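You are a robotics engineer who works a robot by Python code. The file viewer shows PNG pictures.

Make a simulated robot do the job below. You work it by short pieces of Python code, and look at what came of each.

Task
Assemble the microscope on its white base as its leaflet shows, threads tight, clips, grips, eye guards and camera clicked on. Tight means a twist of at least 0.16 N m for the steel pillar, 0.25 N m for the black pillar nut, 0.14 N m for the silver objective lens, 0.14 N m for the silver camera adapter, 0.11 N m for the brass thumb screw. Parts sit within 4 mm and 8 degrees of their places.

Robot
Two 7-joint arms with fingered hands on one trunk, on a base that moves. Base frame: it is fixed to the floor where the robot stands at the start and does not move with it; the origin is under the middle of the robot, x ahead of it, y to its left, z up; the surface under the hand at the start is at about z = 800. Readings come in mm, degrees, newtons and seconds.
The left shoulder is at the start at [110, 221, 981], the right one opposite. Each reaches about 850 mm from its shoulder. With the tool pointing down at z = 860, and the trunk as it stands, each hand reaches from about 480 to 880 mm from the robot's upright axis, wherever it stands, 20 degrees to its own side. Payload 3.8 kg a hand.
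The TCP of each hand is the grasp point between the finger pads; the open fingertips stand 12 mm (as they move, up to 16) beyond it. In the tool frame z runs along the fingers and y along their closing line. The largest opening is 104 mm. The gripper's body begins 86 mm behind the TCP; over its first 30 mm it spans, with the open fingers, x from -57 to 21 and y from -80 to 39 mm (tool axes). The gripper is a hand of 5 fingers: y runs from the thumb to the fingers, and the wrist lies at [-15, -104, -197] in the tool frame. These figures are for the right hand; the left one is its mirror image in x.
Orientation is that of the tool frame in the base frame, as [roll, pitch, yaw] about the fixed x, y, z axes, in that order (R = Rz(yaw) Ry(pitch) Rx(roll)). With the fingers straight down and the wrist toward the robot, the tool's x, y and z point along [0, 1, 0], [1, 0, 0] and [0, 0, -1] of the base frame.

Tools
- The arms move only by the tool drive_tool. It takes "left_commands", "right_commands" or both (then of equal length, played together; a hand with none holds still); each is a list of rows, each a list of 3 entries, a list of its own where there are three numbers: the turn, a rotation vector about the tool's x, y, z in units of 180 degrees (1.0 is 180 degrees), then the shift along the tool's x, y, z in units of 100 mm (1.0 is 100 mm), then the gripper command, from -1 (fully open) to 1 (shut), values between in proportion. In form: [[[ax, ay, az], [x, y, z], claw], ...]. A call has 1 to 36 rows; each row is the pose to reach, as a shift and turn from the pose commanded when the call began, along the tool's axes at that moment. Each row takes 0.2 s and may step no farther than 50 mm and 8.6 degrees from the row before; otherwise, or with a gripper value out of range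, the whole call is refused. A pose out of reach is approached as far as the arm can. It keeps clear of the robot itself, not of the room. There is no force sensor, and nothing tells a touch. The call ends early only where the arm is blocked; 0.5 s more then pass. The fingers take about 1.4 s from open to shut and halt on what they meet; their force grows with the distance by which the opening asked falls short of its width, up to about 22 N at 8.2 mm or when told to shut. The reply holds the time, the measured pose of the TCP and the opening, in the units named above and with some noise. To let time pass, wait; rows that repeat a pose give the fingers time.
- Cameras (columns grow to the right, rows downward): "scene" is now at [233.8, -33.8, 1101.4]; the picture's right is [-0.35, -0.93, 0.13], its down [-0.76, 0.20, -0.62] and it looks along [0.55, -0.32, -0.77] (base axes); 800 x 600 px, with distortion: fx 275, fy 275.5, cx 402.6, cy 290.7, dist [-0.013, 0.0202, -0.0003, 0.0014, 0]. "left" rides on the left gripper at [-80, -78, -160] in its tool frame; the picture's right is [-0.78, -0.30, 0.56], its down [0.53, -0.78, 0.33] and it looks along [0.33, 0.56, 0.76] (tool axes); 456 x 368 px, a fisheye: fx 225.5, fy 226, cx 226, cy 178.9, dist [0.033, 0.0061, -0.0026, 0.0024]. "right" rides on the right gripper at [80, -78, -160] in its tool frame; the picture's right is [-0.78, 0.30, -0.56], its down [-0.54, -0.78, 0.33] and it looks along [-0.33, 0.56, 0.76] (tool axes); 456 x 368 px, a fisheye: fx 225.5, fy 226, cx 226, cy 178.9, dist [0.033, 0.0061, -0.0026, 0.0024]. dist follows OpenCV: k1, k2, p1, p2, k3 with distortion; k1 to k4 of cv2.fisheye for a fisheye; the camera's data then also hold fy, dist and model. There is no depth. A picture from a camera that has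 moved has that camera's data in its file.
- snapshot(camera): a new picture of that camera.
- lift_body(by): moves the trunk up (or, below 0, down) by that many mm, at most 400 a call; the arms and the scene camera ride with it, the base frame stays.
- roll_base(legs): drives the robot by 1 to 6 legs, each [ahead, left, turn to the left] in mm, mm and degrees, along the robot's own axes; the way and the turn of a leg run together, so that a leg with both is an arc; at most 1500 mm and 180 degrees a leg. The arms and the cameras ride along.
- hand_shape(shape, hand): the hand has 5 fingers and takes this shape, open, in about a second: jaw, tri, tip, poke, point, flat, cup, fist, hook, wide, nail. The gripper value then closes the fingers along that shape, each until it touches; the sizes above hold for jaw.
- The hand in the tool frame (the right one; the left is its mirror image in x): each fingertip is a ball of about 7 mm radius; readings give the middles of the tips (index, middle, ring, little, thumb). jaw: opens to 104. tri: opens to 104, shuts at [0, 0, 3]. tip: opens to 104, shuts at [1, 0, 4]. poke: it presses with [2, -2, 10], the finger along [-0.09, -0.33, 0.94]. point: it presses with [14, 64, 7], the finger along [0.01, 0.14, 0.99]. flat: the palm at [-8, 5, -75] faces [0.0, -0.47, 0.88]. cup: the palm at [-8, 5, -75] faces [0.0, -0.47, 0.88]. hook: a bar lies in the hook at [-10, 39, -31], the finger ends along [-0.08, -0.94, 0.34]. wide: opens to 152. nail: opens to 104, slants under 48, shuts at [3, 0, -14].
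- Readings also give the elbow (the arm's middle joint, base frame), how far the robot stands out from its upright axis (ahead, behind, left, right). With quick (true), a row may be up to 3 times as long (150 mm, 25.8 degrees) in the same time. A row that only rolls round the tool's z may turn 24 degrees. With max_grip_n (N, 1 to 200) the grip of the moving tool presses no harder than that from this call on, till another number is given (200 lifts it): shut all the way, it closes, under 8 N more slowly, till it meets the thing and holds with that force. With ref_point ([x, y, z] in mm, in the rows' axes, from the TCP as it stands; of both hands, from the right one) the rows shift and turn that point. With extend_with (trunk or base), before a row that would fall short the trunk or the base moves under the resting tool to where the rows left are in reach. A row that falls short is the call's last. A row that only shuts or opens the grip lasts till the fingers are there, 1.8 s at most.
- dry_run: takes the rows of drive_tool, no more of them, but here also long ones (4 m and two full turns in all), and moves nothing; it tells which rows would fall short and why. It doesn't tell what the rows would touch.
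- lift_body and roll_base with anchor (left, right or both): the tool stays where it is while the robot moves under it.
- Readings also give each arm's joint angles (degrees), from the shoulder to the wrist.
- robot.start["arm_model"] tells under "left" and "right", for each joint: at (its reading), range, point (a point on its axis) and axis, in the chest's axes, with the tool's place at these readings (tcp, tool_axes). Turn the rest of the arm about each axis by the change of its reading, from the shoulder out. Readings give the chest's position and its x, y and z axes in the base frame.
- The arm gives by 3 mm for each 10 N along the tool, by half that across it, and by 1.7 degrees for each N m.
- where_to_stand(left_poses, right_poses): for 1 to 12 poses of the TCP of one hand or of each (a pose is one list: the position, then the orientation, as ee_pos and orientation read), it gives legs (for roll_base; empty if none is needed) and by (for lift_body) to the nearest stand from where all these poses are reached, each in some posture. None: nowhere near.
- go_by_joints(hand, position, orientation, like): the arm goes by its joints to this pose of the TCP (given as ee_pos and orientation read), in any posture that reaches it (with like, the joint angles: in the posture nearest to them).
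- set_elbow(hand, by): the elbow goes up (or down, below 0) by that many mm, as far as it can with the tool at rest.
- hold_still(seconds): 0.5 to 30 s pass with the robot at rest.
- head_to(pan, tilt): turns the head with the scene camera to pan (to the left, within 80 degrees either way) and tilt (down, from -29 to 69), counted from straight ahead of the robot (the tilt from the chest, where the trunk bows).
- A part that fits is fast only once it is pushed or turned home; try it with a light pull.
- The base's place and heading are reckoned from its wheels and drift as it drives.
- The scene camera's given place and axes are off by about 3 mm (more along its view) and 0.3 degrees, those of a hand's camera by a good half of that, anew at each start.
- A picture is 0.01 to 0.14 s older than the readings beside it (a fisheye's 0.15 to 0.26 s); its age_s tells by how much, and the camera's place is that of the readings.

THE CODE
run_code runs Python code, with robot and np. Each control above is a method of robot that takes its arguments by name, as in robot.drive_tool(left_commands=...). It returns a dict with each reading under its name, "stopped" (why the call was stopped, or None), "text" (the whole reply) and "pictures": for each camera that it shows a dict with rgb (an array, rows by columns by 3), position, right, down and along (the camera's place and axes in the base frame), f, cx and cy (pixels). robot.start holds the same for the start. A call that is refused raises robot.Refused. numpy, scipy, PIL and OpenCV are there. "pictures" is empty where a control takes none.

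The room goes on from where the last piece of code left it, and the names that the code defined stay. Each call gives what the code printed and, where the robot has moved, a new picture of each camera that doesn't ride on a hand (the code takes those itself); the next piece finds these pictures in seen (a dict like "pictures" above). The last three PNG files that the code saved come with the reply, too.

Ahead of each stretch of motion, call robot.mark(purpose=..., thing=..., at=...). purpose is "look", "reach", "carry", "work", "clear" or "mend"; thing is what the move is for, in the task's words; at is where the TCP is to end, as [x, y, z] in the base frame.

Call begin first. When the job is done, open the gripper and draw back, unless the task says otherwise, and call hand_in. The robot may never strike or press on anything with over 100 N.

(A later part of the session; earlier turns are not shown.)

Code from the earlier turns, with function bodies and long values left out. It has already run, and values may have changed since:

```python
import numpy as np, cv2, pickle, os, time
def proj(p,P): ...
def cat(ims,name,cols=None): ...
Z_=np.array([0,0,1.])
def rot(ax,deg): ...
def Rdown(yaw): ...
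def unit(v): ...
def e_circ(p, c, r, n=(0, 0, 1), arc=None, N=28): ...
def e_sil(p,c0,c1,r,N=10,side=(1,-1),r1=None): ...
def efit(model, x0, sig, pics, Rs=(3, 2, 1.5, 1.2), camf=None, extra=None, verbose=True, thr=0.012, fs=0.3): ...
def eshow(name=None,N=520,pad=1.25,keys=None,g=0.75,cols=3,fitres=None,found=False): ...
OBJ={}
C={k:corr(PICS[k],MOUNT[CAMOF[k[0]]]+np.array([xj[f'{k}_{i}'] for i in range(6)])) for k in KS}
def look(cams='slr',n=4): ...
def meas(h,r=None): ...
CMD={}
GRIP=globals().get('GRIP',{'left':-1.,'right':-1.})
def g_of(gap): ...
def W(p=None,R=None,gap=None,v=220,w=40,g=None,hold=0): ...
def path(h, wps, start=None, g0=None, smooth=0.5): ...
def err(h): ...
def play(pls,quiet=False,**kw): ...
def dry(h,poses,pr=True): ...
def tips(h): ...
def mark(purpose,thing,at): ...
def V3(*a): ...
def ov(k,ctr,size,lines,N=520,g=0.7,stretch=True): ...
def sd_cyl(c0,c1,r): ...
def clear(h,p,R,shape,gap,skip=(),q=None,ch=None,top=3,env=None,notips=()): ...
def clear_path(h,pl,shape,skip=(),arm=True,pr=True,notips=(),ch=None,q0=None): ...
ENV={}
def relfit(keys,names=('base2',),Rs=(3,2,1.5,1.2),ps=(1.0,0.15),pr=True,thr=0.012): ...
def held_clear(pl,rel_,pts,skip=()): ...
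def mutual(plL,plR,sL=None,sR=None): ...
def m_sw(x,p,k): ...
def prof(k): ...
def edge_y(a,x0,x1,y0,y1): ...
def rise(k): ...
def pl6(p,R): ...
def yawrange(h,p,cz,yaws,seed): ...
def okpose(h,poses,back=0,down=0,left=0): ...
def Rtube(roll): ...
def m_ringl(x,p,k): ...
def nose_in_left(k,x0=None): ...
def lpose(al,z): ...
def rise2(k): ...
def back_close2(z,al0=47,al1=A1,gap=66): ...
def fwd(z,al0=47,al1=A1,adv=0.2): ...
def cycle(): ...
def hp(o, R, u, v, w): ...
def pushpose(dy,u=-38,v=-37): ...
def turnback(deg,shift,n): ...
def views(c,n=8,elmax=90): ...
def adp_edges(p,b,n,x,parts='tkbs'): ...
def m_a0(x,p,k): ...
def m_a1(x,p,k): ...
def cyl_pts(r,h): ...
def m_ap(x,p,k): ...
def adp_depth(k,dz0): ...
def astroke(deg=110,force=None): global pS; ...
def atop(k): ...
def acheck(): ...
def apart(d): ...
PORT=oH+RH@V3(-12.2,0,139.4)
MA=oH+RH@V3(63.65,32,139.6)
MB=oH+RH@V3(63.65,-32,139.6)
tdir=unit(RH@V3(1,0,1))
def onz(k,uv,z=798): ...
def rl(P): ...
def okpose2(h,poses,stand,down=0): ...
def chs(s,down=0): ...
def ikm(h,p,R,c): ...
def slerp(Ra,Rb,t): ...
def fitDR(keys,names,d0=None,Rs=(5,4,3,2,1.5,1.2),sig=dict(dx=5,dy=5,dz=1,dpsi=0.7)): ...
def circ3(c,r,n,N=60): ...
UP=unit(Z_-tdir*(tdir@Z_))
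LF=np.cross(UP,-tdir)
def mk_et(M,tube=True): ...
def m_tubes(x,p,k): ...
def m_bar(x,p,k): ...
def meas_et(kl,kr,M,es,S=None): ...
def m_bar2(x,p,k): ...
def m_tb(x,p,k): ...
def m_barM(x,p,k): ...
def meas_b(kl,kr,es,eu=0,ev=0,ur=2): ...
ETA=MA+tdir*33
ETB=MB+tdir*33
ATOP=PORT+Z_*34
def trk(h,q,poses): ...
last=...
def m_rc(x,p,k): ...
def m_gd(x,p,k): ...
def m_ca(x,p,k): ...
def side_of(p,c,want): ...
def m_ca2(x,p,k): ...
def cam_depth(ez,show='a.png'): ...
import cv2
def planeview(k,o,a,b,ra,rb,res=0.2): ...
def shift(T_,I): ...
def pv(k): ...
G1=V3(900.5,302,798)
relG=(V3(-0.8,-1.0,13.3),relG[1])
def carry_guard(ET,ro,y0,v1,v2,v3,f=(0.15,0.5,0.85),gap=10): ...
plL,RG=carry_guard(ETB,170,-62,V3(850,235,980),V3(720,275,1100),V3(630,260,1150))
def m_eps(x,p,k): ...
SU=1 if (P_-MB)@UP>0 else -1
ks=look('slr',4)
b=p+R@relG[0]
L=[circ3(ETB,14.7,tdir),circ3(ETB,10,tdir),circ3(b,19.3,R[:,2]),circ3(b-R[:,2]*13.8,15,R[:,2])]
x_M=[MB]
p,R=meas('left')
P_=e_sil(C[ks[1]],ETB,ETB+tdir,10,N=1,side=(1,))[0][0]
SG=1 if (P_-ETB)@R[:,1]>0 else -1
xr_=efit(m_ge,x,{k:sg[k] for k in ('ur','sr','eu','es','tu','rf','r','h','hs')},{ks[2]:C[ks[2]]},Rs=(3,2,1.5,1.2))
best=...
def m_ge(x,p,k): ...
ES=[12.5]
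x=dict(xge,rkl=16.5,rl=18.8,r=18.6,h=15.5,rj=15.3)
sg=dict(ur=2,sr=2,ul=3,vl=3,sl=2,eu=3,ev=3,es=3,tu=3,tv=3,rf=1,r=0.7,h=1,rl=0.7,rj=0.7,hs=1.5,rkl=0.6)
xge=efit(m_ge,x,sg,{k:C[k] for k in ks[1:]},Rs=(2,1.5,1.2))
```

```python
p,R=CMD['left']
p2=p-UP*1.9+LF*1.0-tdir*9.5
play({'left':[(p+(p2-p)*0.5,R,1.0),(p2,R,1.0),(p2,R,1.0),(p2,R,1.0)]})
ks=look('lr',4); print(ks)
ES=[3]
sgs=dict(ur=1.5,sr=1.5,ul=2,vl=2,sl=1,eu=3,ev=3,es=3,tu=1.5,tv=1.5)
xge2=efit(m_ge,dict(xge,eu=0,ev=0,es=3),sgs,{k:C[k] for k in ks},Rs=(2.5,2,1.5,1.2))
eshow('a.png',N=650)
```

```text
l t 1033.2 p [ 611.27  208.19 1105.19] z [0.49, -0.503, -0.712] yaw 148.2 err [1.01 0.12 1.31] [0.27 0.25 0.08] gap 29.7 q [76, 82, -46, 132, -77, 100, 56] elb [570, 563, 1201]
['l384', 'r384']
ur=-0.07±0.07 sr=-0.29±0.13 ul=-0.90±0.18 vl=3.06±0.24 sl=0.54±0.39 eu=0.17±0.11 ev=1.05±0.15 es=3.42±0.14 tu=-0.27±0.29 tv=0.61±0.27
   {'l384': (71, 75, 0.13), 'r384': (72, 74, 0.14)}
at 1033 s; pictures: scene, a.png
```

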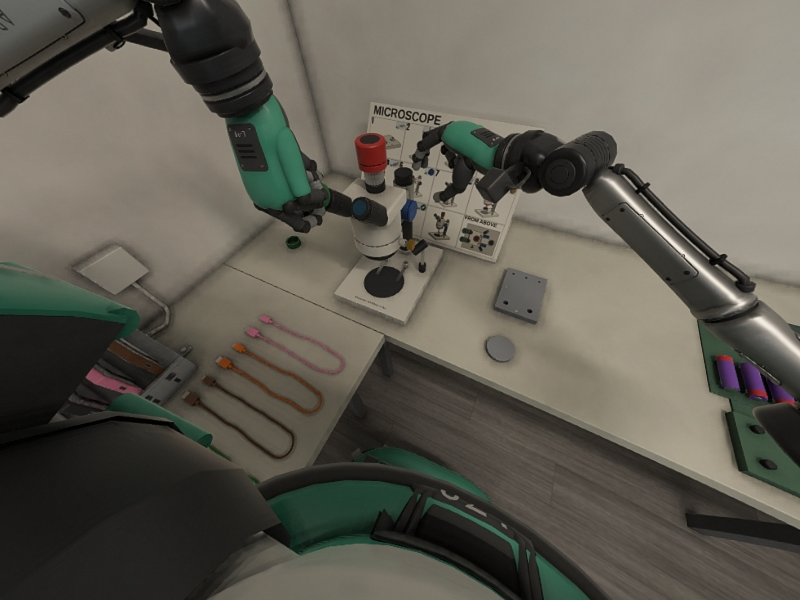

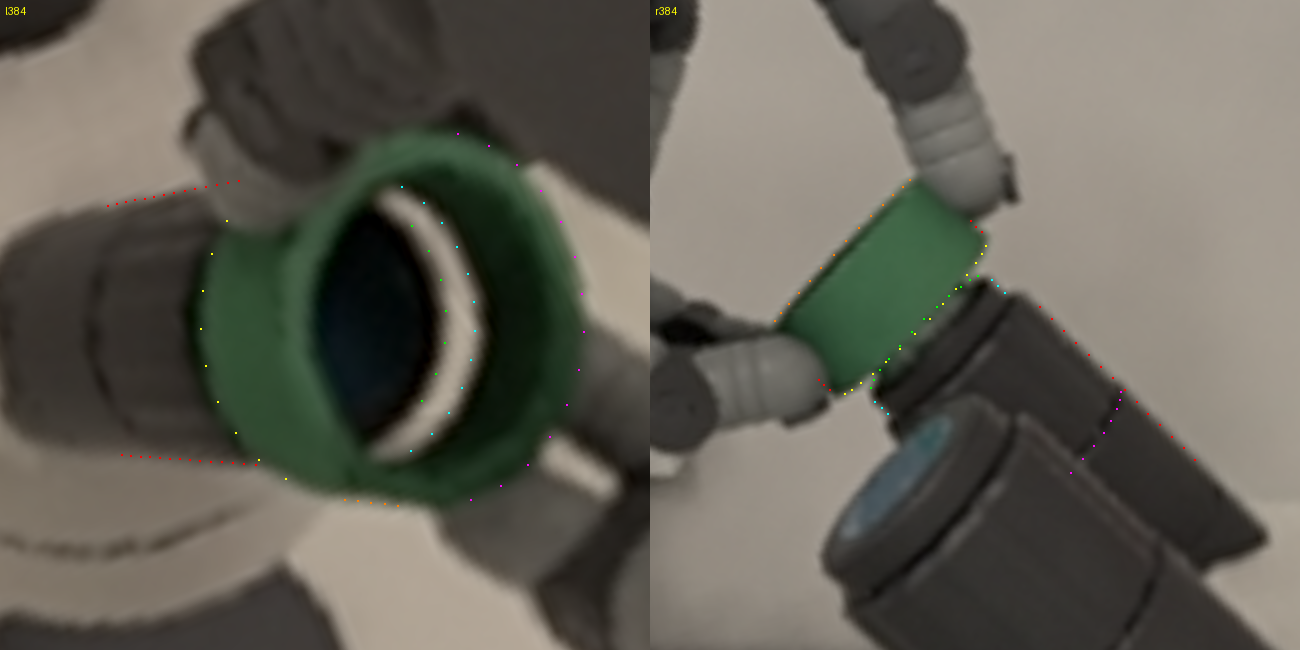

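```python
p,R=CMD['left']
c1=p-LF*0.9-UP*0.15
mark('work','green eye guard',c1-tdir*11)
pl=path('left',[W(c1-tdir*1.8,v=8),W(c1-tdir*9.5,v=12)],smooth=0.3)
play({'left':pl+[pl[-1]]*2})
print(tips('left')[[0,1,4]])
def g_depth(es,show='a.png',cams='lr'):
    ks=look(cams,4); ES[0]=es
    x=efit(m_ge,dict(xge2,eu=0,ev=0,es=es),sgs,{k:C[k] for k in ks},Rs=(2.5,2,1.5,1.2))
    if show: eshow(show,N=600)
    x['k']=ks
    return x
xg3=g_depth(-5.5)
```

```text
l t 1034.9 p [ 613.81  201.21 1098.89] z [0.49, -0.504, -0.712] yaw 148.1 err [-0.41 -1.5   1.83] [ 0.27  0.25 -0.02] gap 29.7 q [81, 81, -52, 132, -78, 99, 56] elb [574, 560, 1204]
[[ -8.7  21.6   3.6]
 [  9.1  20.7   3.4]
 [  0.1 -23.6   3.3]]
ur=0.02±0.09 sr=-0.41±0.17 ul=-0.04±0.19 vl=2.27±0.29 sl=1.90±0.43 eu=0.01±0.14 ev=0.38±0.23 es=-6.10±0.18 tu=0.04±0.36 tv=-0.07±0.26
   {'l385': (51, 56, 0.12), 'r385': (53, 56, 0.12)}
at 1035 s; pictures: scene, a.png
```

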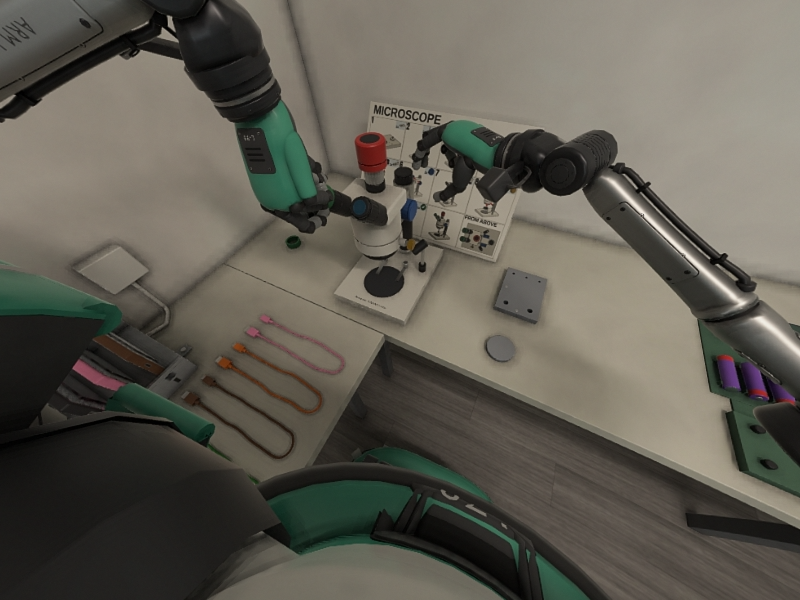

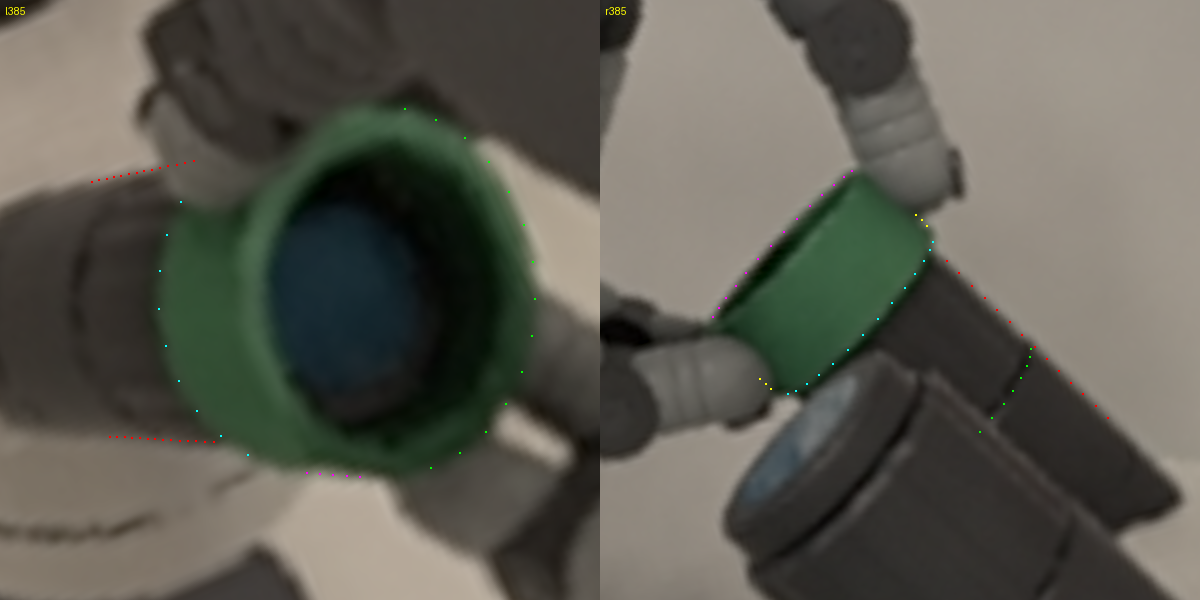

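```python
p,R=CMD['left']; pG0=p.copy(); print(err('left')[0]@np.array([UP,LF,tdir]).T)
pl=path('left',[W(p-tdir*4.5,v=7)],smooth=0.3)
play({'left':pl+[pl[-1]]*2})
print(tips('left')[[0,1,4]]); print(err('left')[0]@np.array([UP,LF,tdir]).T)
xg4=g_depth(-6.5)
def pixshift(k0,k1,P,half=14):
    u=np.ravel(proj(C[k0],P[None])).round().astype(int); s=10
    def g(k,hh): 
        a=C[k]['rgb'].astype(np.float32)[u[1]-hh:u[1]+hh+1,u[0]-hh:u[0]+hh+1]; return cv2.resize(a,None,fx=s,fy=s,interpolation=cv2.INTER_CUBIC)
    i,j,sc=shift(g(k0,half),g(k1,half+5)); d=np.linalg.norm(P-C[k0]['position'])/C[k0]['f']
    return round((i/s-5)*d,2),round((j/s-5)*d,2),round(float(sc),3)
print('head shift mm',pixshift('r384',xg4['k'][1],PORT+Z_*5),pixshift('r384',xg4['k'][1],MA+tdir*0))
```

```text
[ 1.85 -1.34  0.74]
l t 1036.4 p [ 614.41  202.01 1098.19] z [0.493, -0.505, -0.708] yaw 148.0 err [-2.03  1.58  4.31] [ 0.16 -0.05  0.02] gap 30.0 q [80, 81, -52, 131, -78, 99, 56] elb [574, 559, 1201]
[[ -9.   21.4   4.1]
 [  9.4  18.9   4.5]
 [  0.1 -23.6   3.3]]
[ 1.24 -0.36  4.85]
ur=0.79±0.09 sr=0.65±0.21 ul=-1.30±0.20 vl=2.41±0.32 sl=1.31±0.45 eu=0.10±0.15 ev=0.31±0.26 es=-5.89±0.22 tu=-0.05±0.35 tv=-0.14±0.26
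   {'l386': (51, 56, 0.14), 'r386': (52, 56, 0.09)}
head shift mm (np.float64(1.1), np.float64(1.2), 0.993) (np.float64(1.86), np.float64(0.97), 0.876)
at 1036 s; pictures: scene, a.png
```

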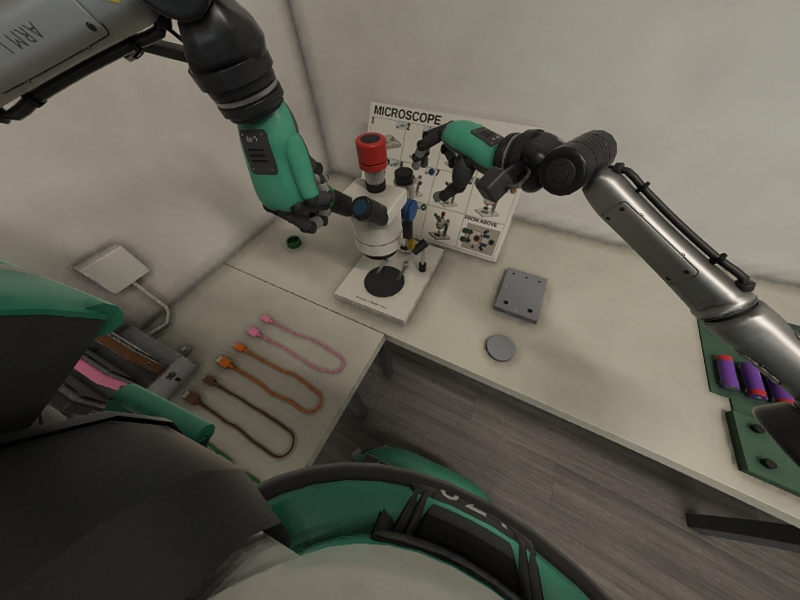

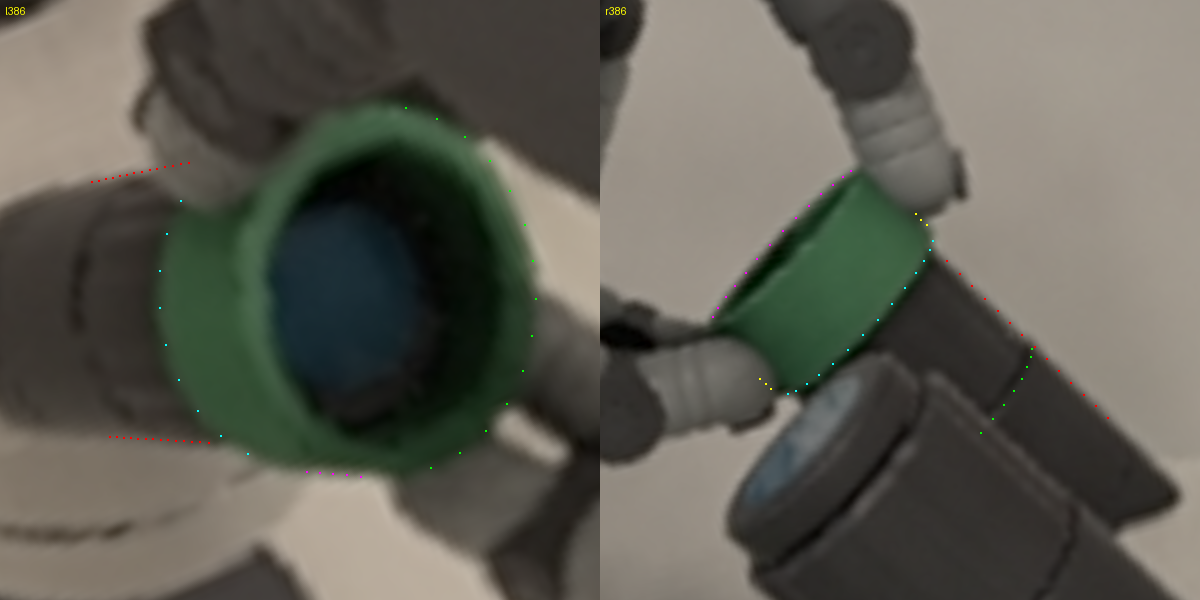

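```python
ks=look('s',4)
def swing3(k,da0=-3.5,dy0=-0.5):
    relfit([k],names=('base2','holder'),pr=False); x=dict(da=da0,df=1,dy=dy0)
    for it in range(2): x=efit(m_sw,x,dict(da=3,df=3,dy=3),{k:C[k]},verbose=False)
    return {a:round(float(b),2) for a,b in x.items()}
for k in ('s367','s381','s383',ks[0]): print(k,swing3(k))
for nm,P in (('cam',ATOP+Z_*15),('epA',ETA),('nut',V3(740,28.5,1040)),('holder',V3(OBJ['holder'][1]['x'],OBJ['holder'][1]['y'],810)),('plate',V3(655,118,822))):
    print(nm,'scene',pixshift('s383',ks[0],P,12), end=' ')
    try: print('right',pixshift('r384','r386',P,12))
    except Exception as e: print('-')
```

```text
s367 {'da': -6.5, 'df': 1.38, 'dy': -3.24}
s381 {'da': -6.68, 'df': 1.2, 'dy': -2.91}
s383 {'da': -4.06, 'df': 1.13, 'dy': -1.24}
s387 {'da': -9.86, 'df': 2.02, 'dy': -4.83}
cam scene (np.float64(1.03), np.float64(-1.03), 0.99) right (np.float64(1.04), np.float64(1.42), 0.933)
epA scene (np.float64(0.72), np.float64(-1.01), 0.988) right (np.float64(-0.84), np.float64(3.22), 0.62)
nut scene (np.float64(0.43), np.float64(-0.65), 0.99) right (np.float64(0.0), np.float64(0.53), 0.989)
holder scene (np.float64(0.5), np.float64(0.5), 0.984) -
plate scene (np.float64(1.18), np.float64(-1.66), 0.945) right (np.float64(0.7), np.float64(0.7), 0.935)
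at 1036 s; pictures: none, as the robot has not moved
```

```python
p,R=CMD['left']
pl=path('left',[W(pG0+tdir*2.3,v=12)],smooth=0.2)
play({'left':pl+[pl[-1]]*3})
print(tips('left')[[0,1,4]]); print(err('left')[0]@np.array([UP,LF,tdir]).T)
xg5=g_depth(-5.5,show=None)
i1=eshow(None,N=600)
cat(i1+[ov('r385',ETB-tdir*10,90,[],N=600),ov(xg5['k'][1],ETB-tdir*10,90,[],N=600)],'a.png',2)
```

```text
l t 1037.9 p [ 613.81  201.51 1099.09] z [0.491, -0.502, -0.712] yaw 148.3 err [ 0.72 -2.37  0.4 ] [0.27 0.25 0.18] gap 29.7 q [80, 82, -52, 132, -78, 99, 56] elb [574, 561, 1204]
[[ -9.   21.4   4.1]
 [  9.1  19.5   3.9]
 [  0.1 -23.6   3.3]]
[ 1.84 -1.13 -1.27]
ur=0.69±0.09 sr=1.12±0.18 ul=0.19±0.19 vl=2.79±0.28 sl=1.83±0.43 eu=0.09±0.12 ev=-0.24±0.21 es=-5.56±0.19 tu=-0.19±0.33 tv=-0.02±0.26
   {'l388': (51, 56, 0.11), 'r388': (54, 56, 0.09)}
at 1038 s; pictures: scene, a.png
```

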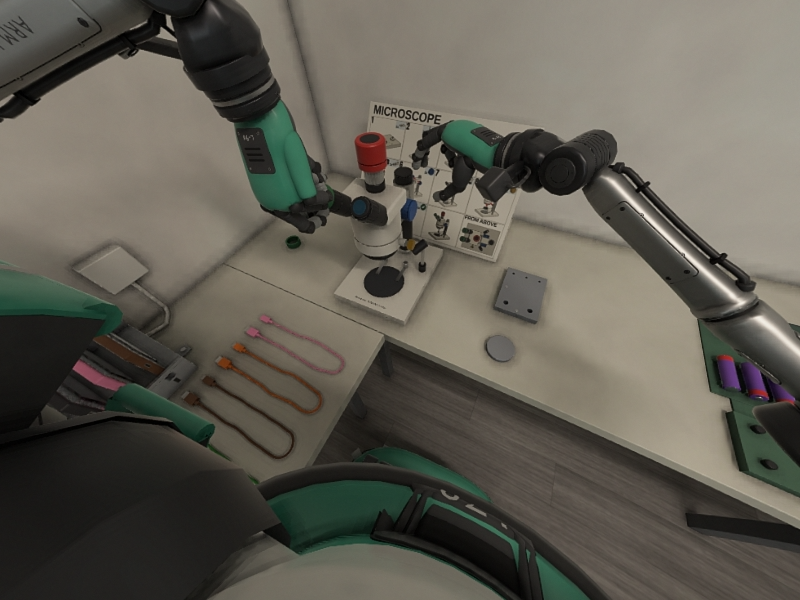

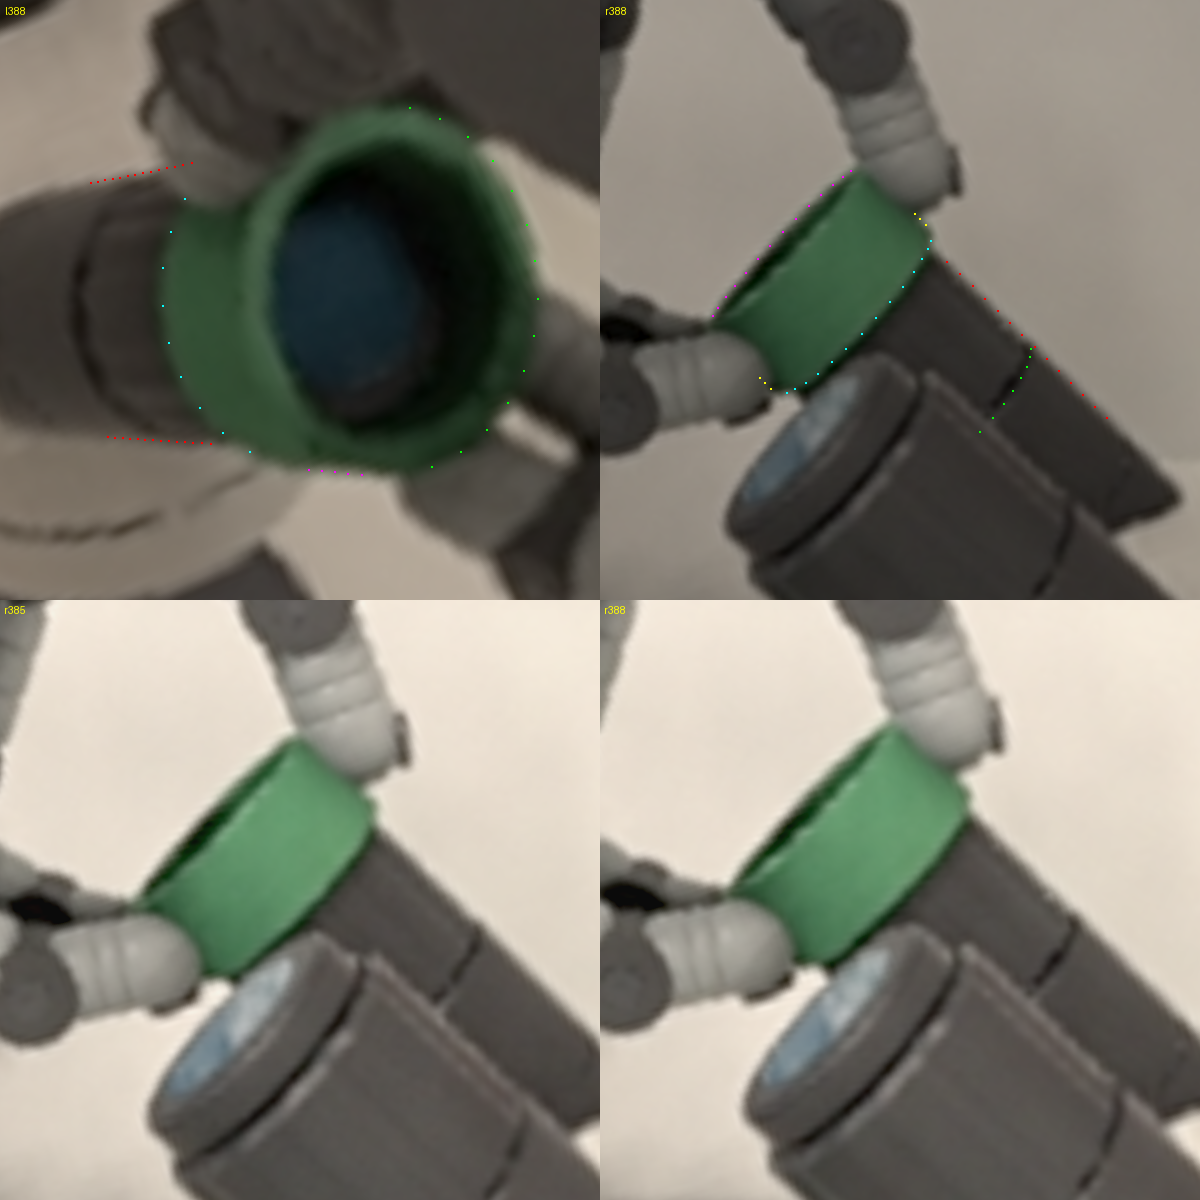

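```python
from scipy.ndimage import map_coordinates
def axprof(k,x,arc,r=16.7,rng_=(-45,5)):
    h=k[0]; p=C[k]
    o=x_M[0]+UP*x['u'+h]+LF*x['v'+h]+tdir*(x['s'+h]+x['H'])
    ss=np.arange(rng_[0],rng_[1],0.1); out=[]
    img=p['rgb'].astype(float)
    for s in ss:
        P=e_circ(p,o+tdir*s,r,tdir,arc=arc,N=40)[0]; U=proj(p,P)
        out.append([map_coordinates(img[...,c],[U[:,1],U[:,0]],order=3,prefilter=False).mean() for c in range(3)])
    return ss,np.array(out)
def seam(k,x,arc):
    ss,pr=axprof(k,x,arc); g=pr.mean(1)
    m=(ss>-35)&(ss<-26); bg=np.interp(ss,[-36,-25],[g[(ss>-37.5)&(ss<-34.5)].mean(),g[(ss>-26.5)&(ss<-23.5)].mean()])
    d=np.clip(1-g/bg,-1,1); w=d[m].sum()*0.1; c=(ss[m]*d[m].clip(0)**2).sum()/(d[m].clip(0)**2).sum()
    gr=pr[:,1]-pr[:,0]; m2=ss>-14; t=(gr[ss<-14].mean()+gr[m2].max())/2; e=ss[m2][np.argmax(gr[m2]>t)]
    print(k,'seam dark width %.2f centre %.2f green edge %.1f  edge-seam %.2f'%(w,c,e,e-c))
for xx in (xg3,xg4,xg5):
    seam(xx['k'][0],xx,(-45,45))
for xx in (xg3,xg4,xg5):
    seam(xx['k'][1],xx,(15,60) if SU>0 else (-60,-15))
```

```text
l385 seam dark width 0.98 centre -29.98 green edge -10.7  edge-seam 19.28
l386 seam dark width 0.91 centre -29.74 green edge -10.4  edge-seam 19.34
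l388 seam dark width 1.44 centre -29.16 green edge -9.7  edge-seam 19.46
r385 seam dark width 0.67 centre -29.57 green edge -6.6  edge-seam 22.97
r386 seam dark width 0.79 centre -29.33 green edge -6.3  edge-seam 23.03
r388 seam dark width 0.95 centre -29.48 green edge -6.1  edge-seam 23.38
at 1038 s; pictures: none, as the robot has not moved
```

```python
p,R=CMD['left']
p2=p+tdir*1.8
play({'left':[(p+tdir*0.9,R,1.0),(p2,R,1.0),(p2,R,1.0),(p2,R,1.0),(p2,R,1.0)]})
print(err('left')[0]@np.array([UP,LF,tdir]).T)
xg6=g_depth(-4.5,show=None)
seam(xg6['k'][0],xg6,(-45,45)); seam(xg6['k'][1],xg6,(15,60) if SU>0 else (-60,-15))
cat([ov(k,ETB-tdir*10,90,[],N=600) for k in xg6['k']],'a.png',2)
```

```text
l t 1039.0 p [ 612.    204.   1101.99] z [0.491, -0.502, -0.712] yaw 148.3 err [-0.21 -0.79  2.03] [0.27 0.25 0.18] gap 28.0 q [81, 82, -52, 132, -77, 99, 56] elb [575, 560, 1206]
[ 1.74 -0.7   1.14]
ur=0.61±0.10 sr=0.49±0.27 ul=-0.68±0.19 vl=3.34±0.30 sl=1.24±0.47 eu=0.02±0.13 ev=0.28±0.22 es=-2.90±0.28 tu=-0.76±0.34 tv=0.58±0.25
   {'l389': (54, 56, 0.12), 'r389': (53, 56, 0.09)}
l389 seam dark width 1.45 centre -28.25 green edge -7.6  edge-seam 20.65
r389 seam dark width 0.67 centre -27.92 green edge -3.1  edge-seam 24.82
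at 1039 s; pictures: scene, a.png
```

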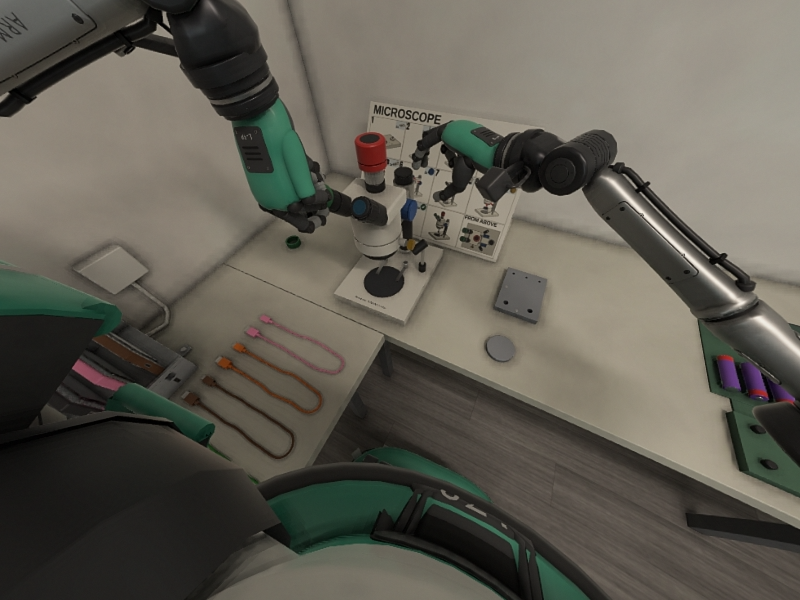

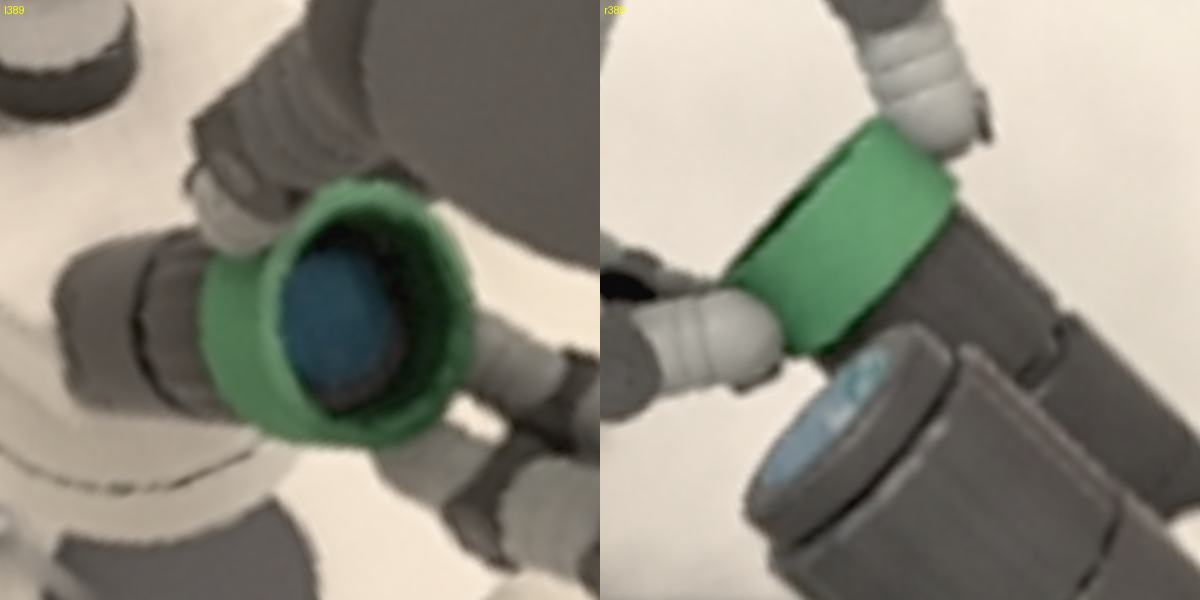

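```python
def seam2(k,M,arc):
    p=C[k]; ss=np.arange(-10,10,0.1); img=p['rgb'].astype(float).mean(2); g=[]
    for s in ss:
        U=proj(p,e_circ(p,M+tdir*s,16.7,tdir,arc=arc,N=40)[0]); g.append(map_coordinates(img,[U[:,1],U[:,0]],order=3,prefilter=False).mean())
    g=np.array(g); i=np.argmin(g[50:160])+50; c=ss[i]
    bg=np.interp(ss,[c-4,c+4],[g[abs(ss-c+4)<1].mean(),g[abs(ss-c-4)<1].mean()]); d=1-g/bg
    print(k,'centre %.1f dark width %.2f depth %.2f'%(c,d[abs(ss-c)<3.5].sum()*0.1,d[i]))
for k in ('l364','l365'): seam2(k,MB,(-60,-25)); seam2(k,MB,(25,60))
for k in ('r366','r367','r381','r383','r384','r385','r386','r388','r389'): seam2(k,MB,(15,60) if SU>0 else (-60,-15))
print('a')
for k in ('r366','r367','r381','r383','r384','r385','r386','r388','r389'): seam2(k,MA,(-45,45))
cat([ov(k,MB,60,[],N=400) for k in ('l364','l365','r383','r385','r386','r388')],'a.png',3)
```

```text
l364 centre 5.9 dark width 0.47 depth 0.10
l364 centre 1.8 dark width 1.40 depth 0.63
l365 centre 1.2 dark width 0.15 depth 0.21
l365 centre 0.9 dark width 0.69 depth 0.34
r366 centre 2.7 dark width -0.05 depth 0.05
r367 centre 3.1 dark width 0.43 depth 0.18
r381 centre 1.6 dark width 0.60 depth 0.27
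r383 centre 1.5 dark width 0.37 depth 0.20
r384 centre 1.7 dark width 0.56 depth 0.26
r385 centre 1.5 dark width 0.63 depth 0.31
r386 centre 2.7 dark width 0.55 depth 0.25
r388 centre 2.9 dark width 0.84 depth 0.38
r389 centre 3.9 dark width 0.89 depth 0.26
a
r366 centre 3.1 dark width 0.18 depth 0.09
r367 centre 3.6 dark width 0.30 depth 0.22
r381 centre 1.7 dark width 0.42 depth 0.30
r383 centre 1.4 dark width 0.31 depth 0.26
r384 centre 1.7 dark width 0.43 depth 0.30
r385 centre 1.5 dark width 0.27 depth 0.22
r386 centre 2.8 dark width 0.24 depth 0.23
r388 centre 3.0 dark width 0.23 depth 0.23
r389 centre 3.0 dark width 0.31 depth 0.27
at 1039 s; pictures: a.png
```

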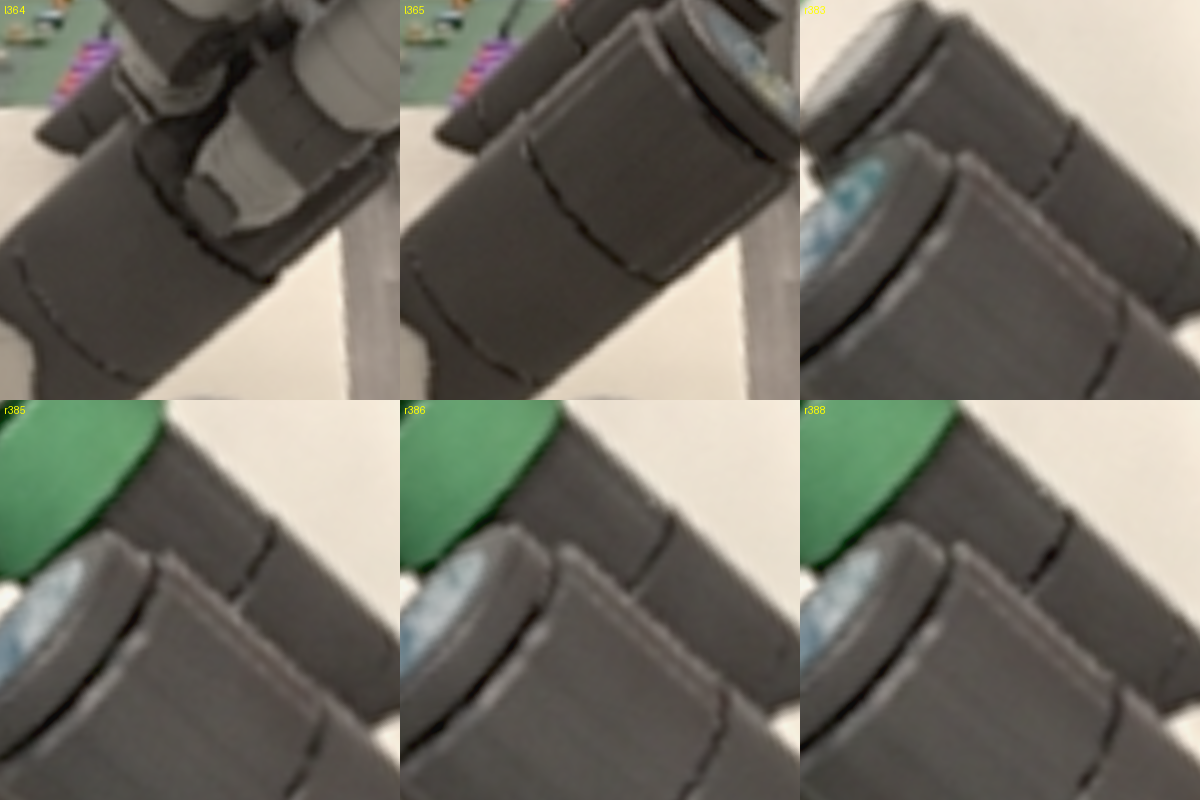

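```python
p,R=CMD['left']
pl=path('left',[W(pG0-tdir*2.5,v=12)],smooth=0.2)
play({'left':pl+[pl[-1]]*2})
print(err('left')[0]@np.array([UP,LF,tdir]).T)
xg7=g_depth(-6,show=None)
seam(xg7['k'][0],xg7,(-45,45)); seam(xg7['k'][1],xg7,(15,60) if SU>0 else (-60,-15))
cat([ov(k,ETB-tdir*10,90,[],N=500) for k in xg7['k']],'a.png',2)
ENV['gB']=sd_cyl(ETB-tdir*7,ETB+tdir*9,18.8)
p,R=CMD['left']
pl1=[(pG0,R,1.0),(pG0,R,g_of(56))]+path('left',[W(pG0+tdir*32,v=100)],start=(pG0,R),g0=g_of(56),smooth=0.3)
clear_path('left',pl1[1:],'tri')
RG1=Rdown(-70); ye=-47-170
tl=lambda t,Rr: rot(LF,-45*t)@Rr
plL=path('left',[W(V3(632,268,1150),tl(0.75,Rdown(ye+0.15*(-70-ye))),v=230,w=41),W(V3(730,300,1090),tl(0.2,Rdown(ye+0.5*(-70-ye))),v=230,w=41),W(V3(855,305,960),Rdown(ye+0.87*(-70-ye)),v=230,w=41),W(G1+Z_*90,RG1,gap=58,v=200,w=41),W(G1+Z_*40,RG1,v=120)],start=pl1[-1][:2],g0=g_of(56))
clear_path('left',plL,'tri'); dry('left',pl1+plL+[(G1+Z_*10,RG1,0)]); print(trk('left',np.array(last['left_joint angles']),pl1+plL))
```

```text
l t 1040.3 p [ 613.81  201.41 1100.59] z [0.494, -0.501, -0.711] yaw 148.3 err [-1.65 -0.03  5.3 ] [0.28 0.11 0.3 ] gap 27.3 q [80, 81, -52, 131, -78, 99, 56] elb [575, 557, 1201]
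[ 2.95 -1.2   4.54]
ur=0.92±0.09 sr=1.15±0.20 ul=-0.84±0.20 vl=3.81±0.29 sl=2.16±0.45 eu=0.05±0.16 ev=0.05±0.25 es=-5.93±0.21 tu=-0.20±0.34 tv=-0.14±0.26
   {'l390': (52, 56, 0.14), 'r390': (55, 56, 0.1)}
l390 seam dark width 1.28 centre -29.41 green edge -10.2  edge-seam 19.21
r390 seam dark width 0.65 centre -29.51 green edge -6.5  edge-seam 23.01
left clear [(7.2, 'gB', 'tipT', 0), (9.3, 'epB', 'tipT', 0), (31.3, 'head', 'tipT', 0), (31.5, 'epA', 'little', 0), (56.4, 'camm', 'tipT', 0)] ik 0.0 rows 5
left clear [(19.0, 'g1', 'tipI', 23), (24.2, 'gB', 'tipT', 0), (27.0, 'desk', 'tipM', 23), (33.0, 'epB', 'tipT', 0), (39.9, 'wall', 'wrist', 21)] ik 0.1 rows 24
left dry: every row is in reach
(array([ 58.45,  69.36, -67.8 ,  54.1 , -59.37,  49.75, 119.  ]), np.float64(0.1), 10)
at 1040 s; pictures: scene, a.png
```

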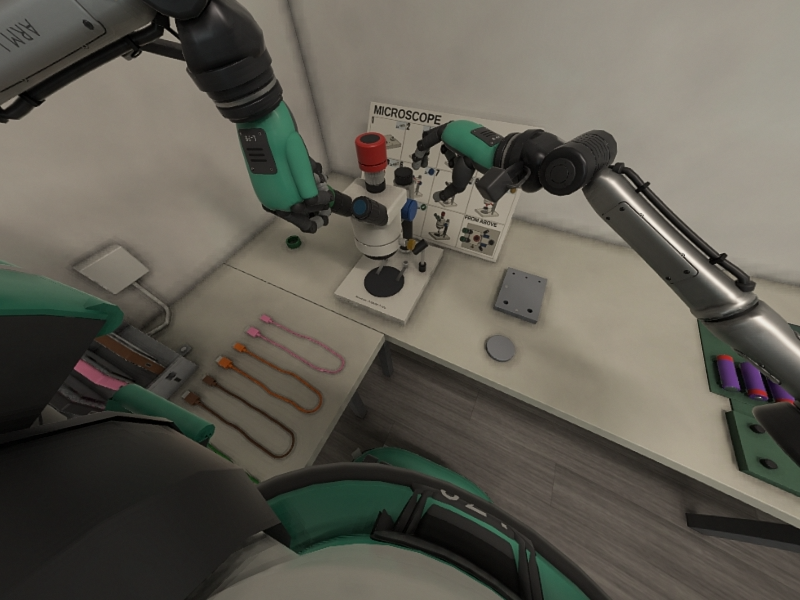

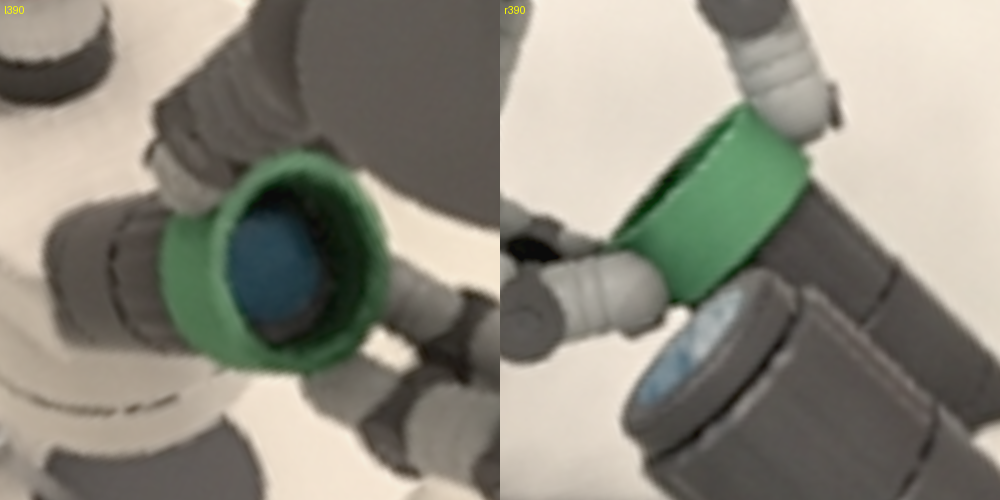

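```python
mark('clear','green eye guard',pl1[-1][0])
ok=play({'left':pl1})
kB=look('r',4)
if ok:
    mark('reach','green eye guard',G1+Z_*13)
    play({'left':plL+[plL[-1]]*2})
ks=look('sl',4); print(kB,ks)
xg0=dict(x=G1[0],y=G1[1],z=798,h=13.85,r=19.7,ri=15.05)
xg=efit(m_gd,xg0,dict(x=3,y=3),{ks[1]:C[ks[1]]}); i1=eshow(None,N=450,pad=2.2)
xgs=efit(m_gd,xg,dict(x=3,y=3),{ks[0]:C[ks[0]]}); i2=eshow(None,N=450,pad=3)
cat([ov(kB[0],ETB-tdir*10,100,[],N=450)]+i1+i2,'a.png')
```

```text
l t 1043.0 p [ 598.82  218.43 1119.79] z [0.491, -0.505, -0.71] yaw 148.1 err [ 0.36 -0.51  0.1 ] [ 0.2   0.17 -0.01] gap 56.2 q [82, 84, -49, 134, -73, 102, 58] elb [564, 572, 1211]
l t 1048.3 p [899.78 301.03 838.89] z [-0.009, 0.0, -1.0] yaw -70.1 err [-0.72 -0.97  0.89] [ 0.02  0.54 -0.1 ] gap 58.0 q [58, 69, -67, 55, -60, 50, 120] elb [590, 516, 1137]
['r391'] ['s392', 'l392']
x=901.72±0.10 y=302.53±0.10
   {'l392': (56, 58, 0.29)}
x=902.40±0.34 y=303.49±0.24
   {'s392': (55, 58, 0.25)}
at 1048 s; pictures: scene, a.png
```

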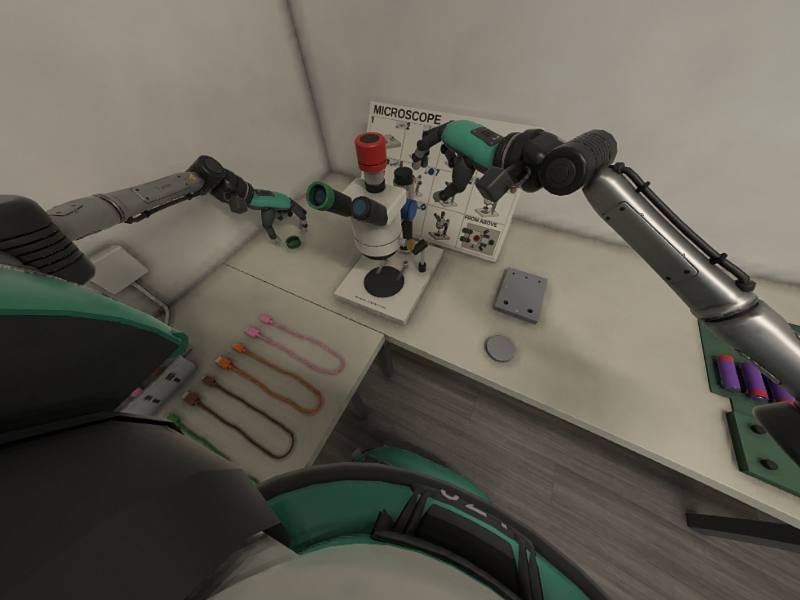

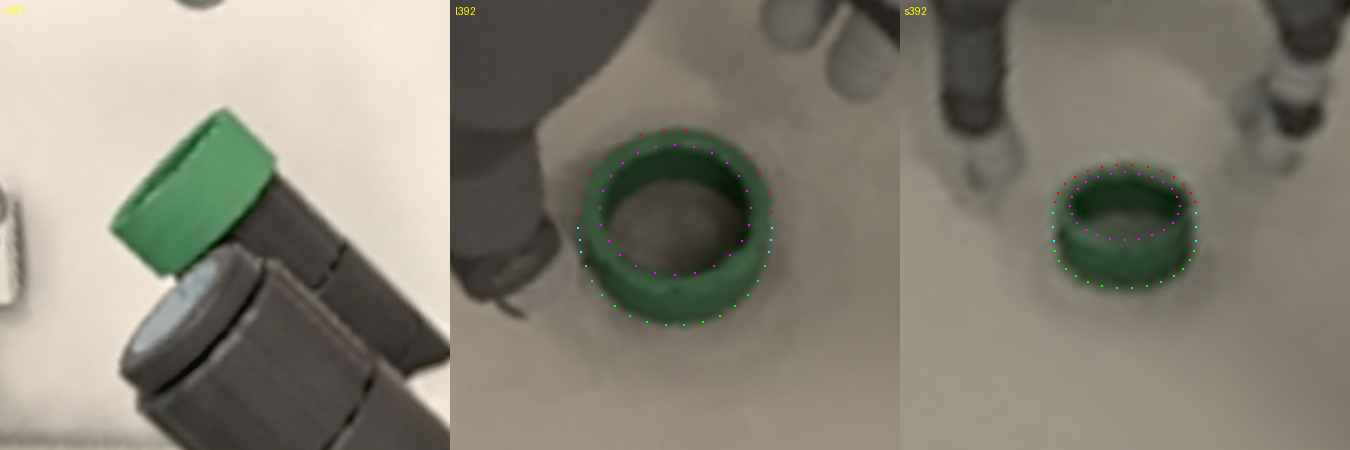

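```python
e0=err('left')[0]
PG=V3(901.7,302.6,811.3)+RG1[:,1]*1.0-e0*V3(0.7,0.7,0.8)
pl=path('left',[W(PG,RG1,gap=52,v=60)],smooth=0.4)
play({'left':pl+[(PG,RG1,g_of(50)),(PG,RG1,1.0)]},max_grip_n=15)
print(tips('left')[[0,1,4]])
ks=look('sl',4)
xg=efit(m_gd,dict(xg),dict(x=3,y=3),{ks[1]:C[ks[1]]}); i1=eshow(None,N=500,pad=2.2)
cat(i1+[ov(ks[0],G1+Z_*10,100,[],N=500)],'a.png')
ENV.pop('g1',None)
p,R=meas('left'); print(R.T@(V3(xg['x'],xg['y'],798)-p))
relG=(V3(-0.8,-1.0,13.3),relG[1]); ql=np.array(last['left_joint angles'])
ETA2=ETA-UP*1.5+LF*0.5
plL,RG=carry_guard(ETA2,170,-70,V3(845,300,980),V3(715,290,1105),V3(600,235,1165),gap=9)
clear_path('left',plL,'tri'); held_clear(plL,relG,cyl_pts(19.5,15)); mutual(plL,[(*CMD['right'],GRIP['right'])],'tri','tri')
t=dry('left',plL+[(ETA,RG,1)]); print(trk('left',ql,plL))
print(clear('left',ETA+tdir*3,RG,'tri',30,skip=('epA',)),clear('left',ETA+tdir*3,RG,'tri',56,skip=('epA',)))
```

```text
l t 1051.2 p [901.68 300.64 812.79] z [-0.009, 0.0, -1.0] yaw -70.1 err [-0.86 -1.7   2.21] [ 0.02  0.54 -0.1 ] gap 32.4 q [56, 65, -66, 49, -59, 50, 116] elb [590, 503, 1119]
[[ -9.5  23.1   4. ]
 [  9.9  22.2   3.6]
 [ -0.3 -23.5   3.1]]
x=900.82±0.09 y=300.46±0.10
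   {'l393': (52, 58, 0.32)}
[-0.74 -0.07 14.8 ]
left clear [(5.1, 'desk', 'tipM', 0), (11.3, 'epA', 'tipM', 25), (33.5, 'gB', 'tipI', 25), (38.1, 'wall', 'wrist', 0), (38.4, 'epB', 'tipI', 25)] ik 0.0 rows 26
held [(2.8, 'desk', 0), (9.1, 'epA', 25), (25.5, 'gB', 25), (29.0, 'epB', 25)]
mutual (104.0, 25, (np.int64(51), np.int64(95)))
left dry: every row is in reach
(array([ 83.25,  70.07, -51.57, 135.28, -77.61, 102.77,  70.49]), np.float64(0.0), 8)
[(25.7, 'head', 'tipM'), (37.5, 'gB', 'tipT'), (39.8, 'epB', 'tipI')] [(30.2, 'head', 'tipM'), (41.1, 'gB', 'tipT'), (44.0, 'epB', 'tipT')]
at 1051 s; pictures: scene, a.png
```

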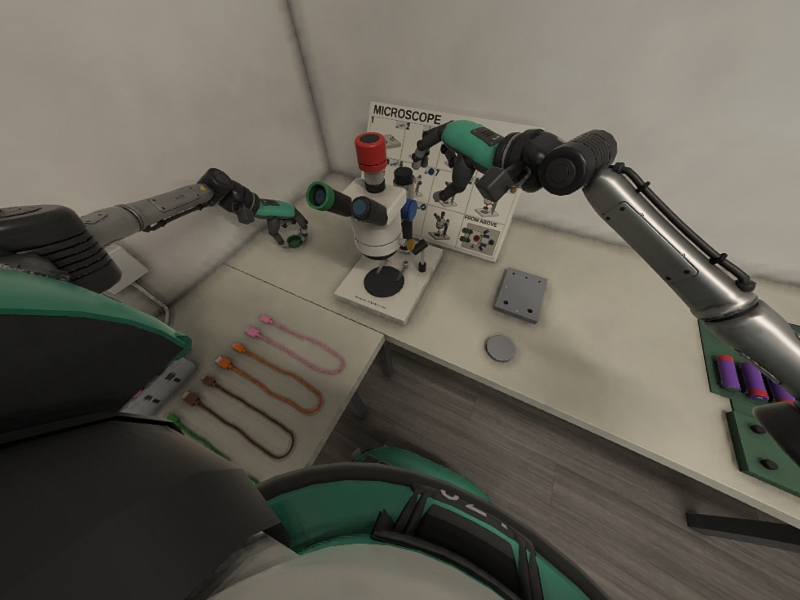

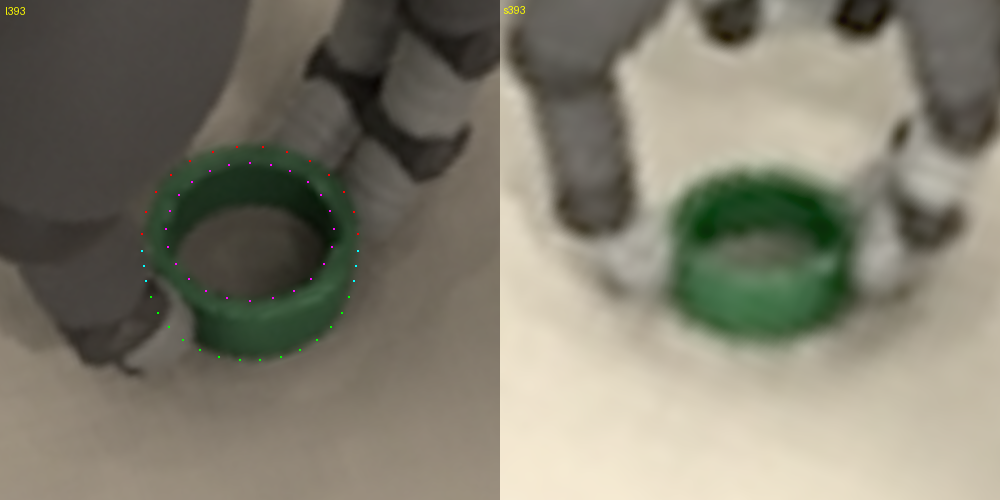

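```python
mark('carry','green eye guard',ETA+tdir*6)
play({'left':plL+[plL[-1]]*2})
print(tips('left')[[0,1,4]])
ks=look('lr',4); print(ks)
x_M=[MA]; ES=[11]
p,R=meas('left'); b=p+R@relG[0]
L=[circ3(ETA-tdir*1,14.3,tdir),circ3(MA,16.7,tdir),circ3(b,18.6,R[:,2]),circ3(b-R[:,2]*15.5,18.6,R[:,2])]
cat([ov(k,ETA+tdir*5,100,L,N=600) for k in ks],'a.png',2)
```

```text
l t 1057.2 p [ 559.79  167.12 1112.29] z [0.486, -0.508, -0.711] yaw 148.2 err [-0.22 -0.12  2.11] [ 0.03  0.43 -0.12] gap 29.4 q [84, 70, -52, 135, -77, 103, 70] elb [600, 508, 1196]
[[ -7.5  22.9   3.7]
 [  8.   21.9   4.2]
 [ -1.  -22.9   3.2]]
['l394', 'r394']
at 1057 s; pictures: scene, a.png
```

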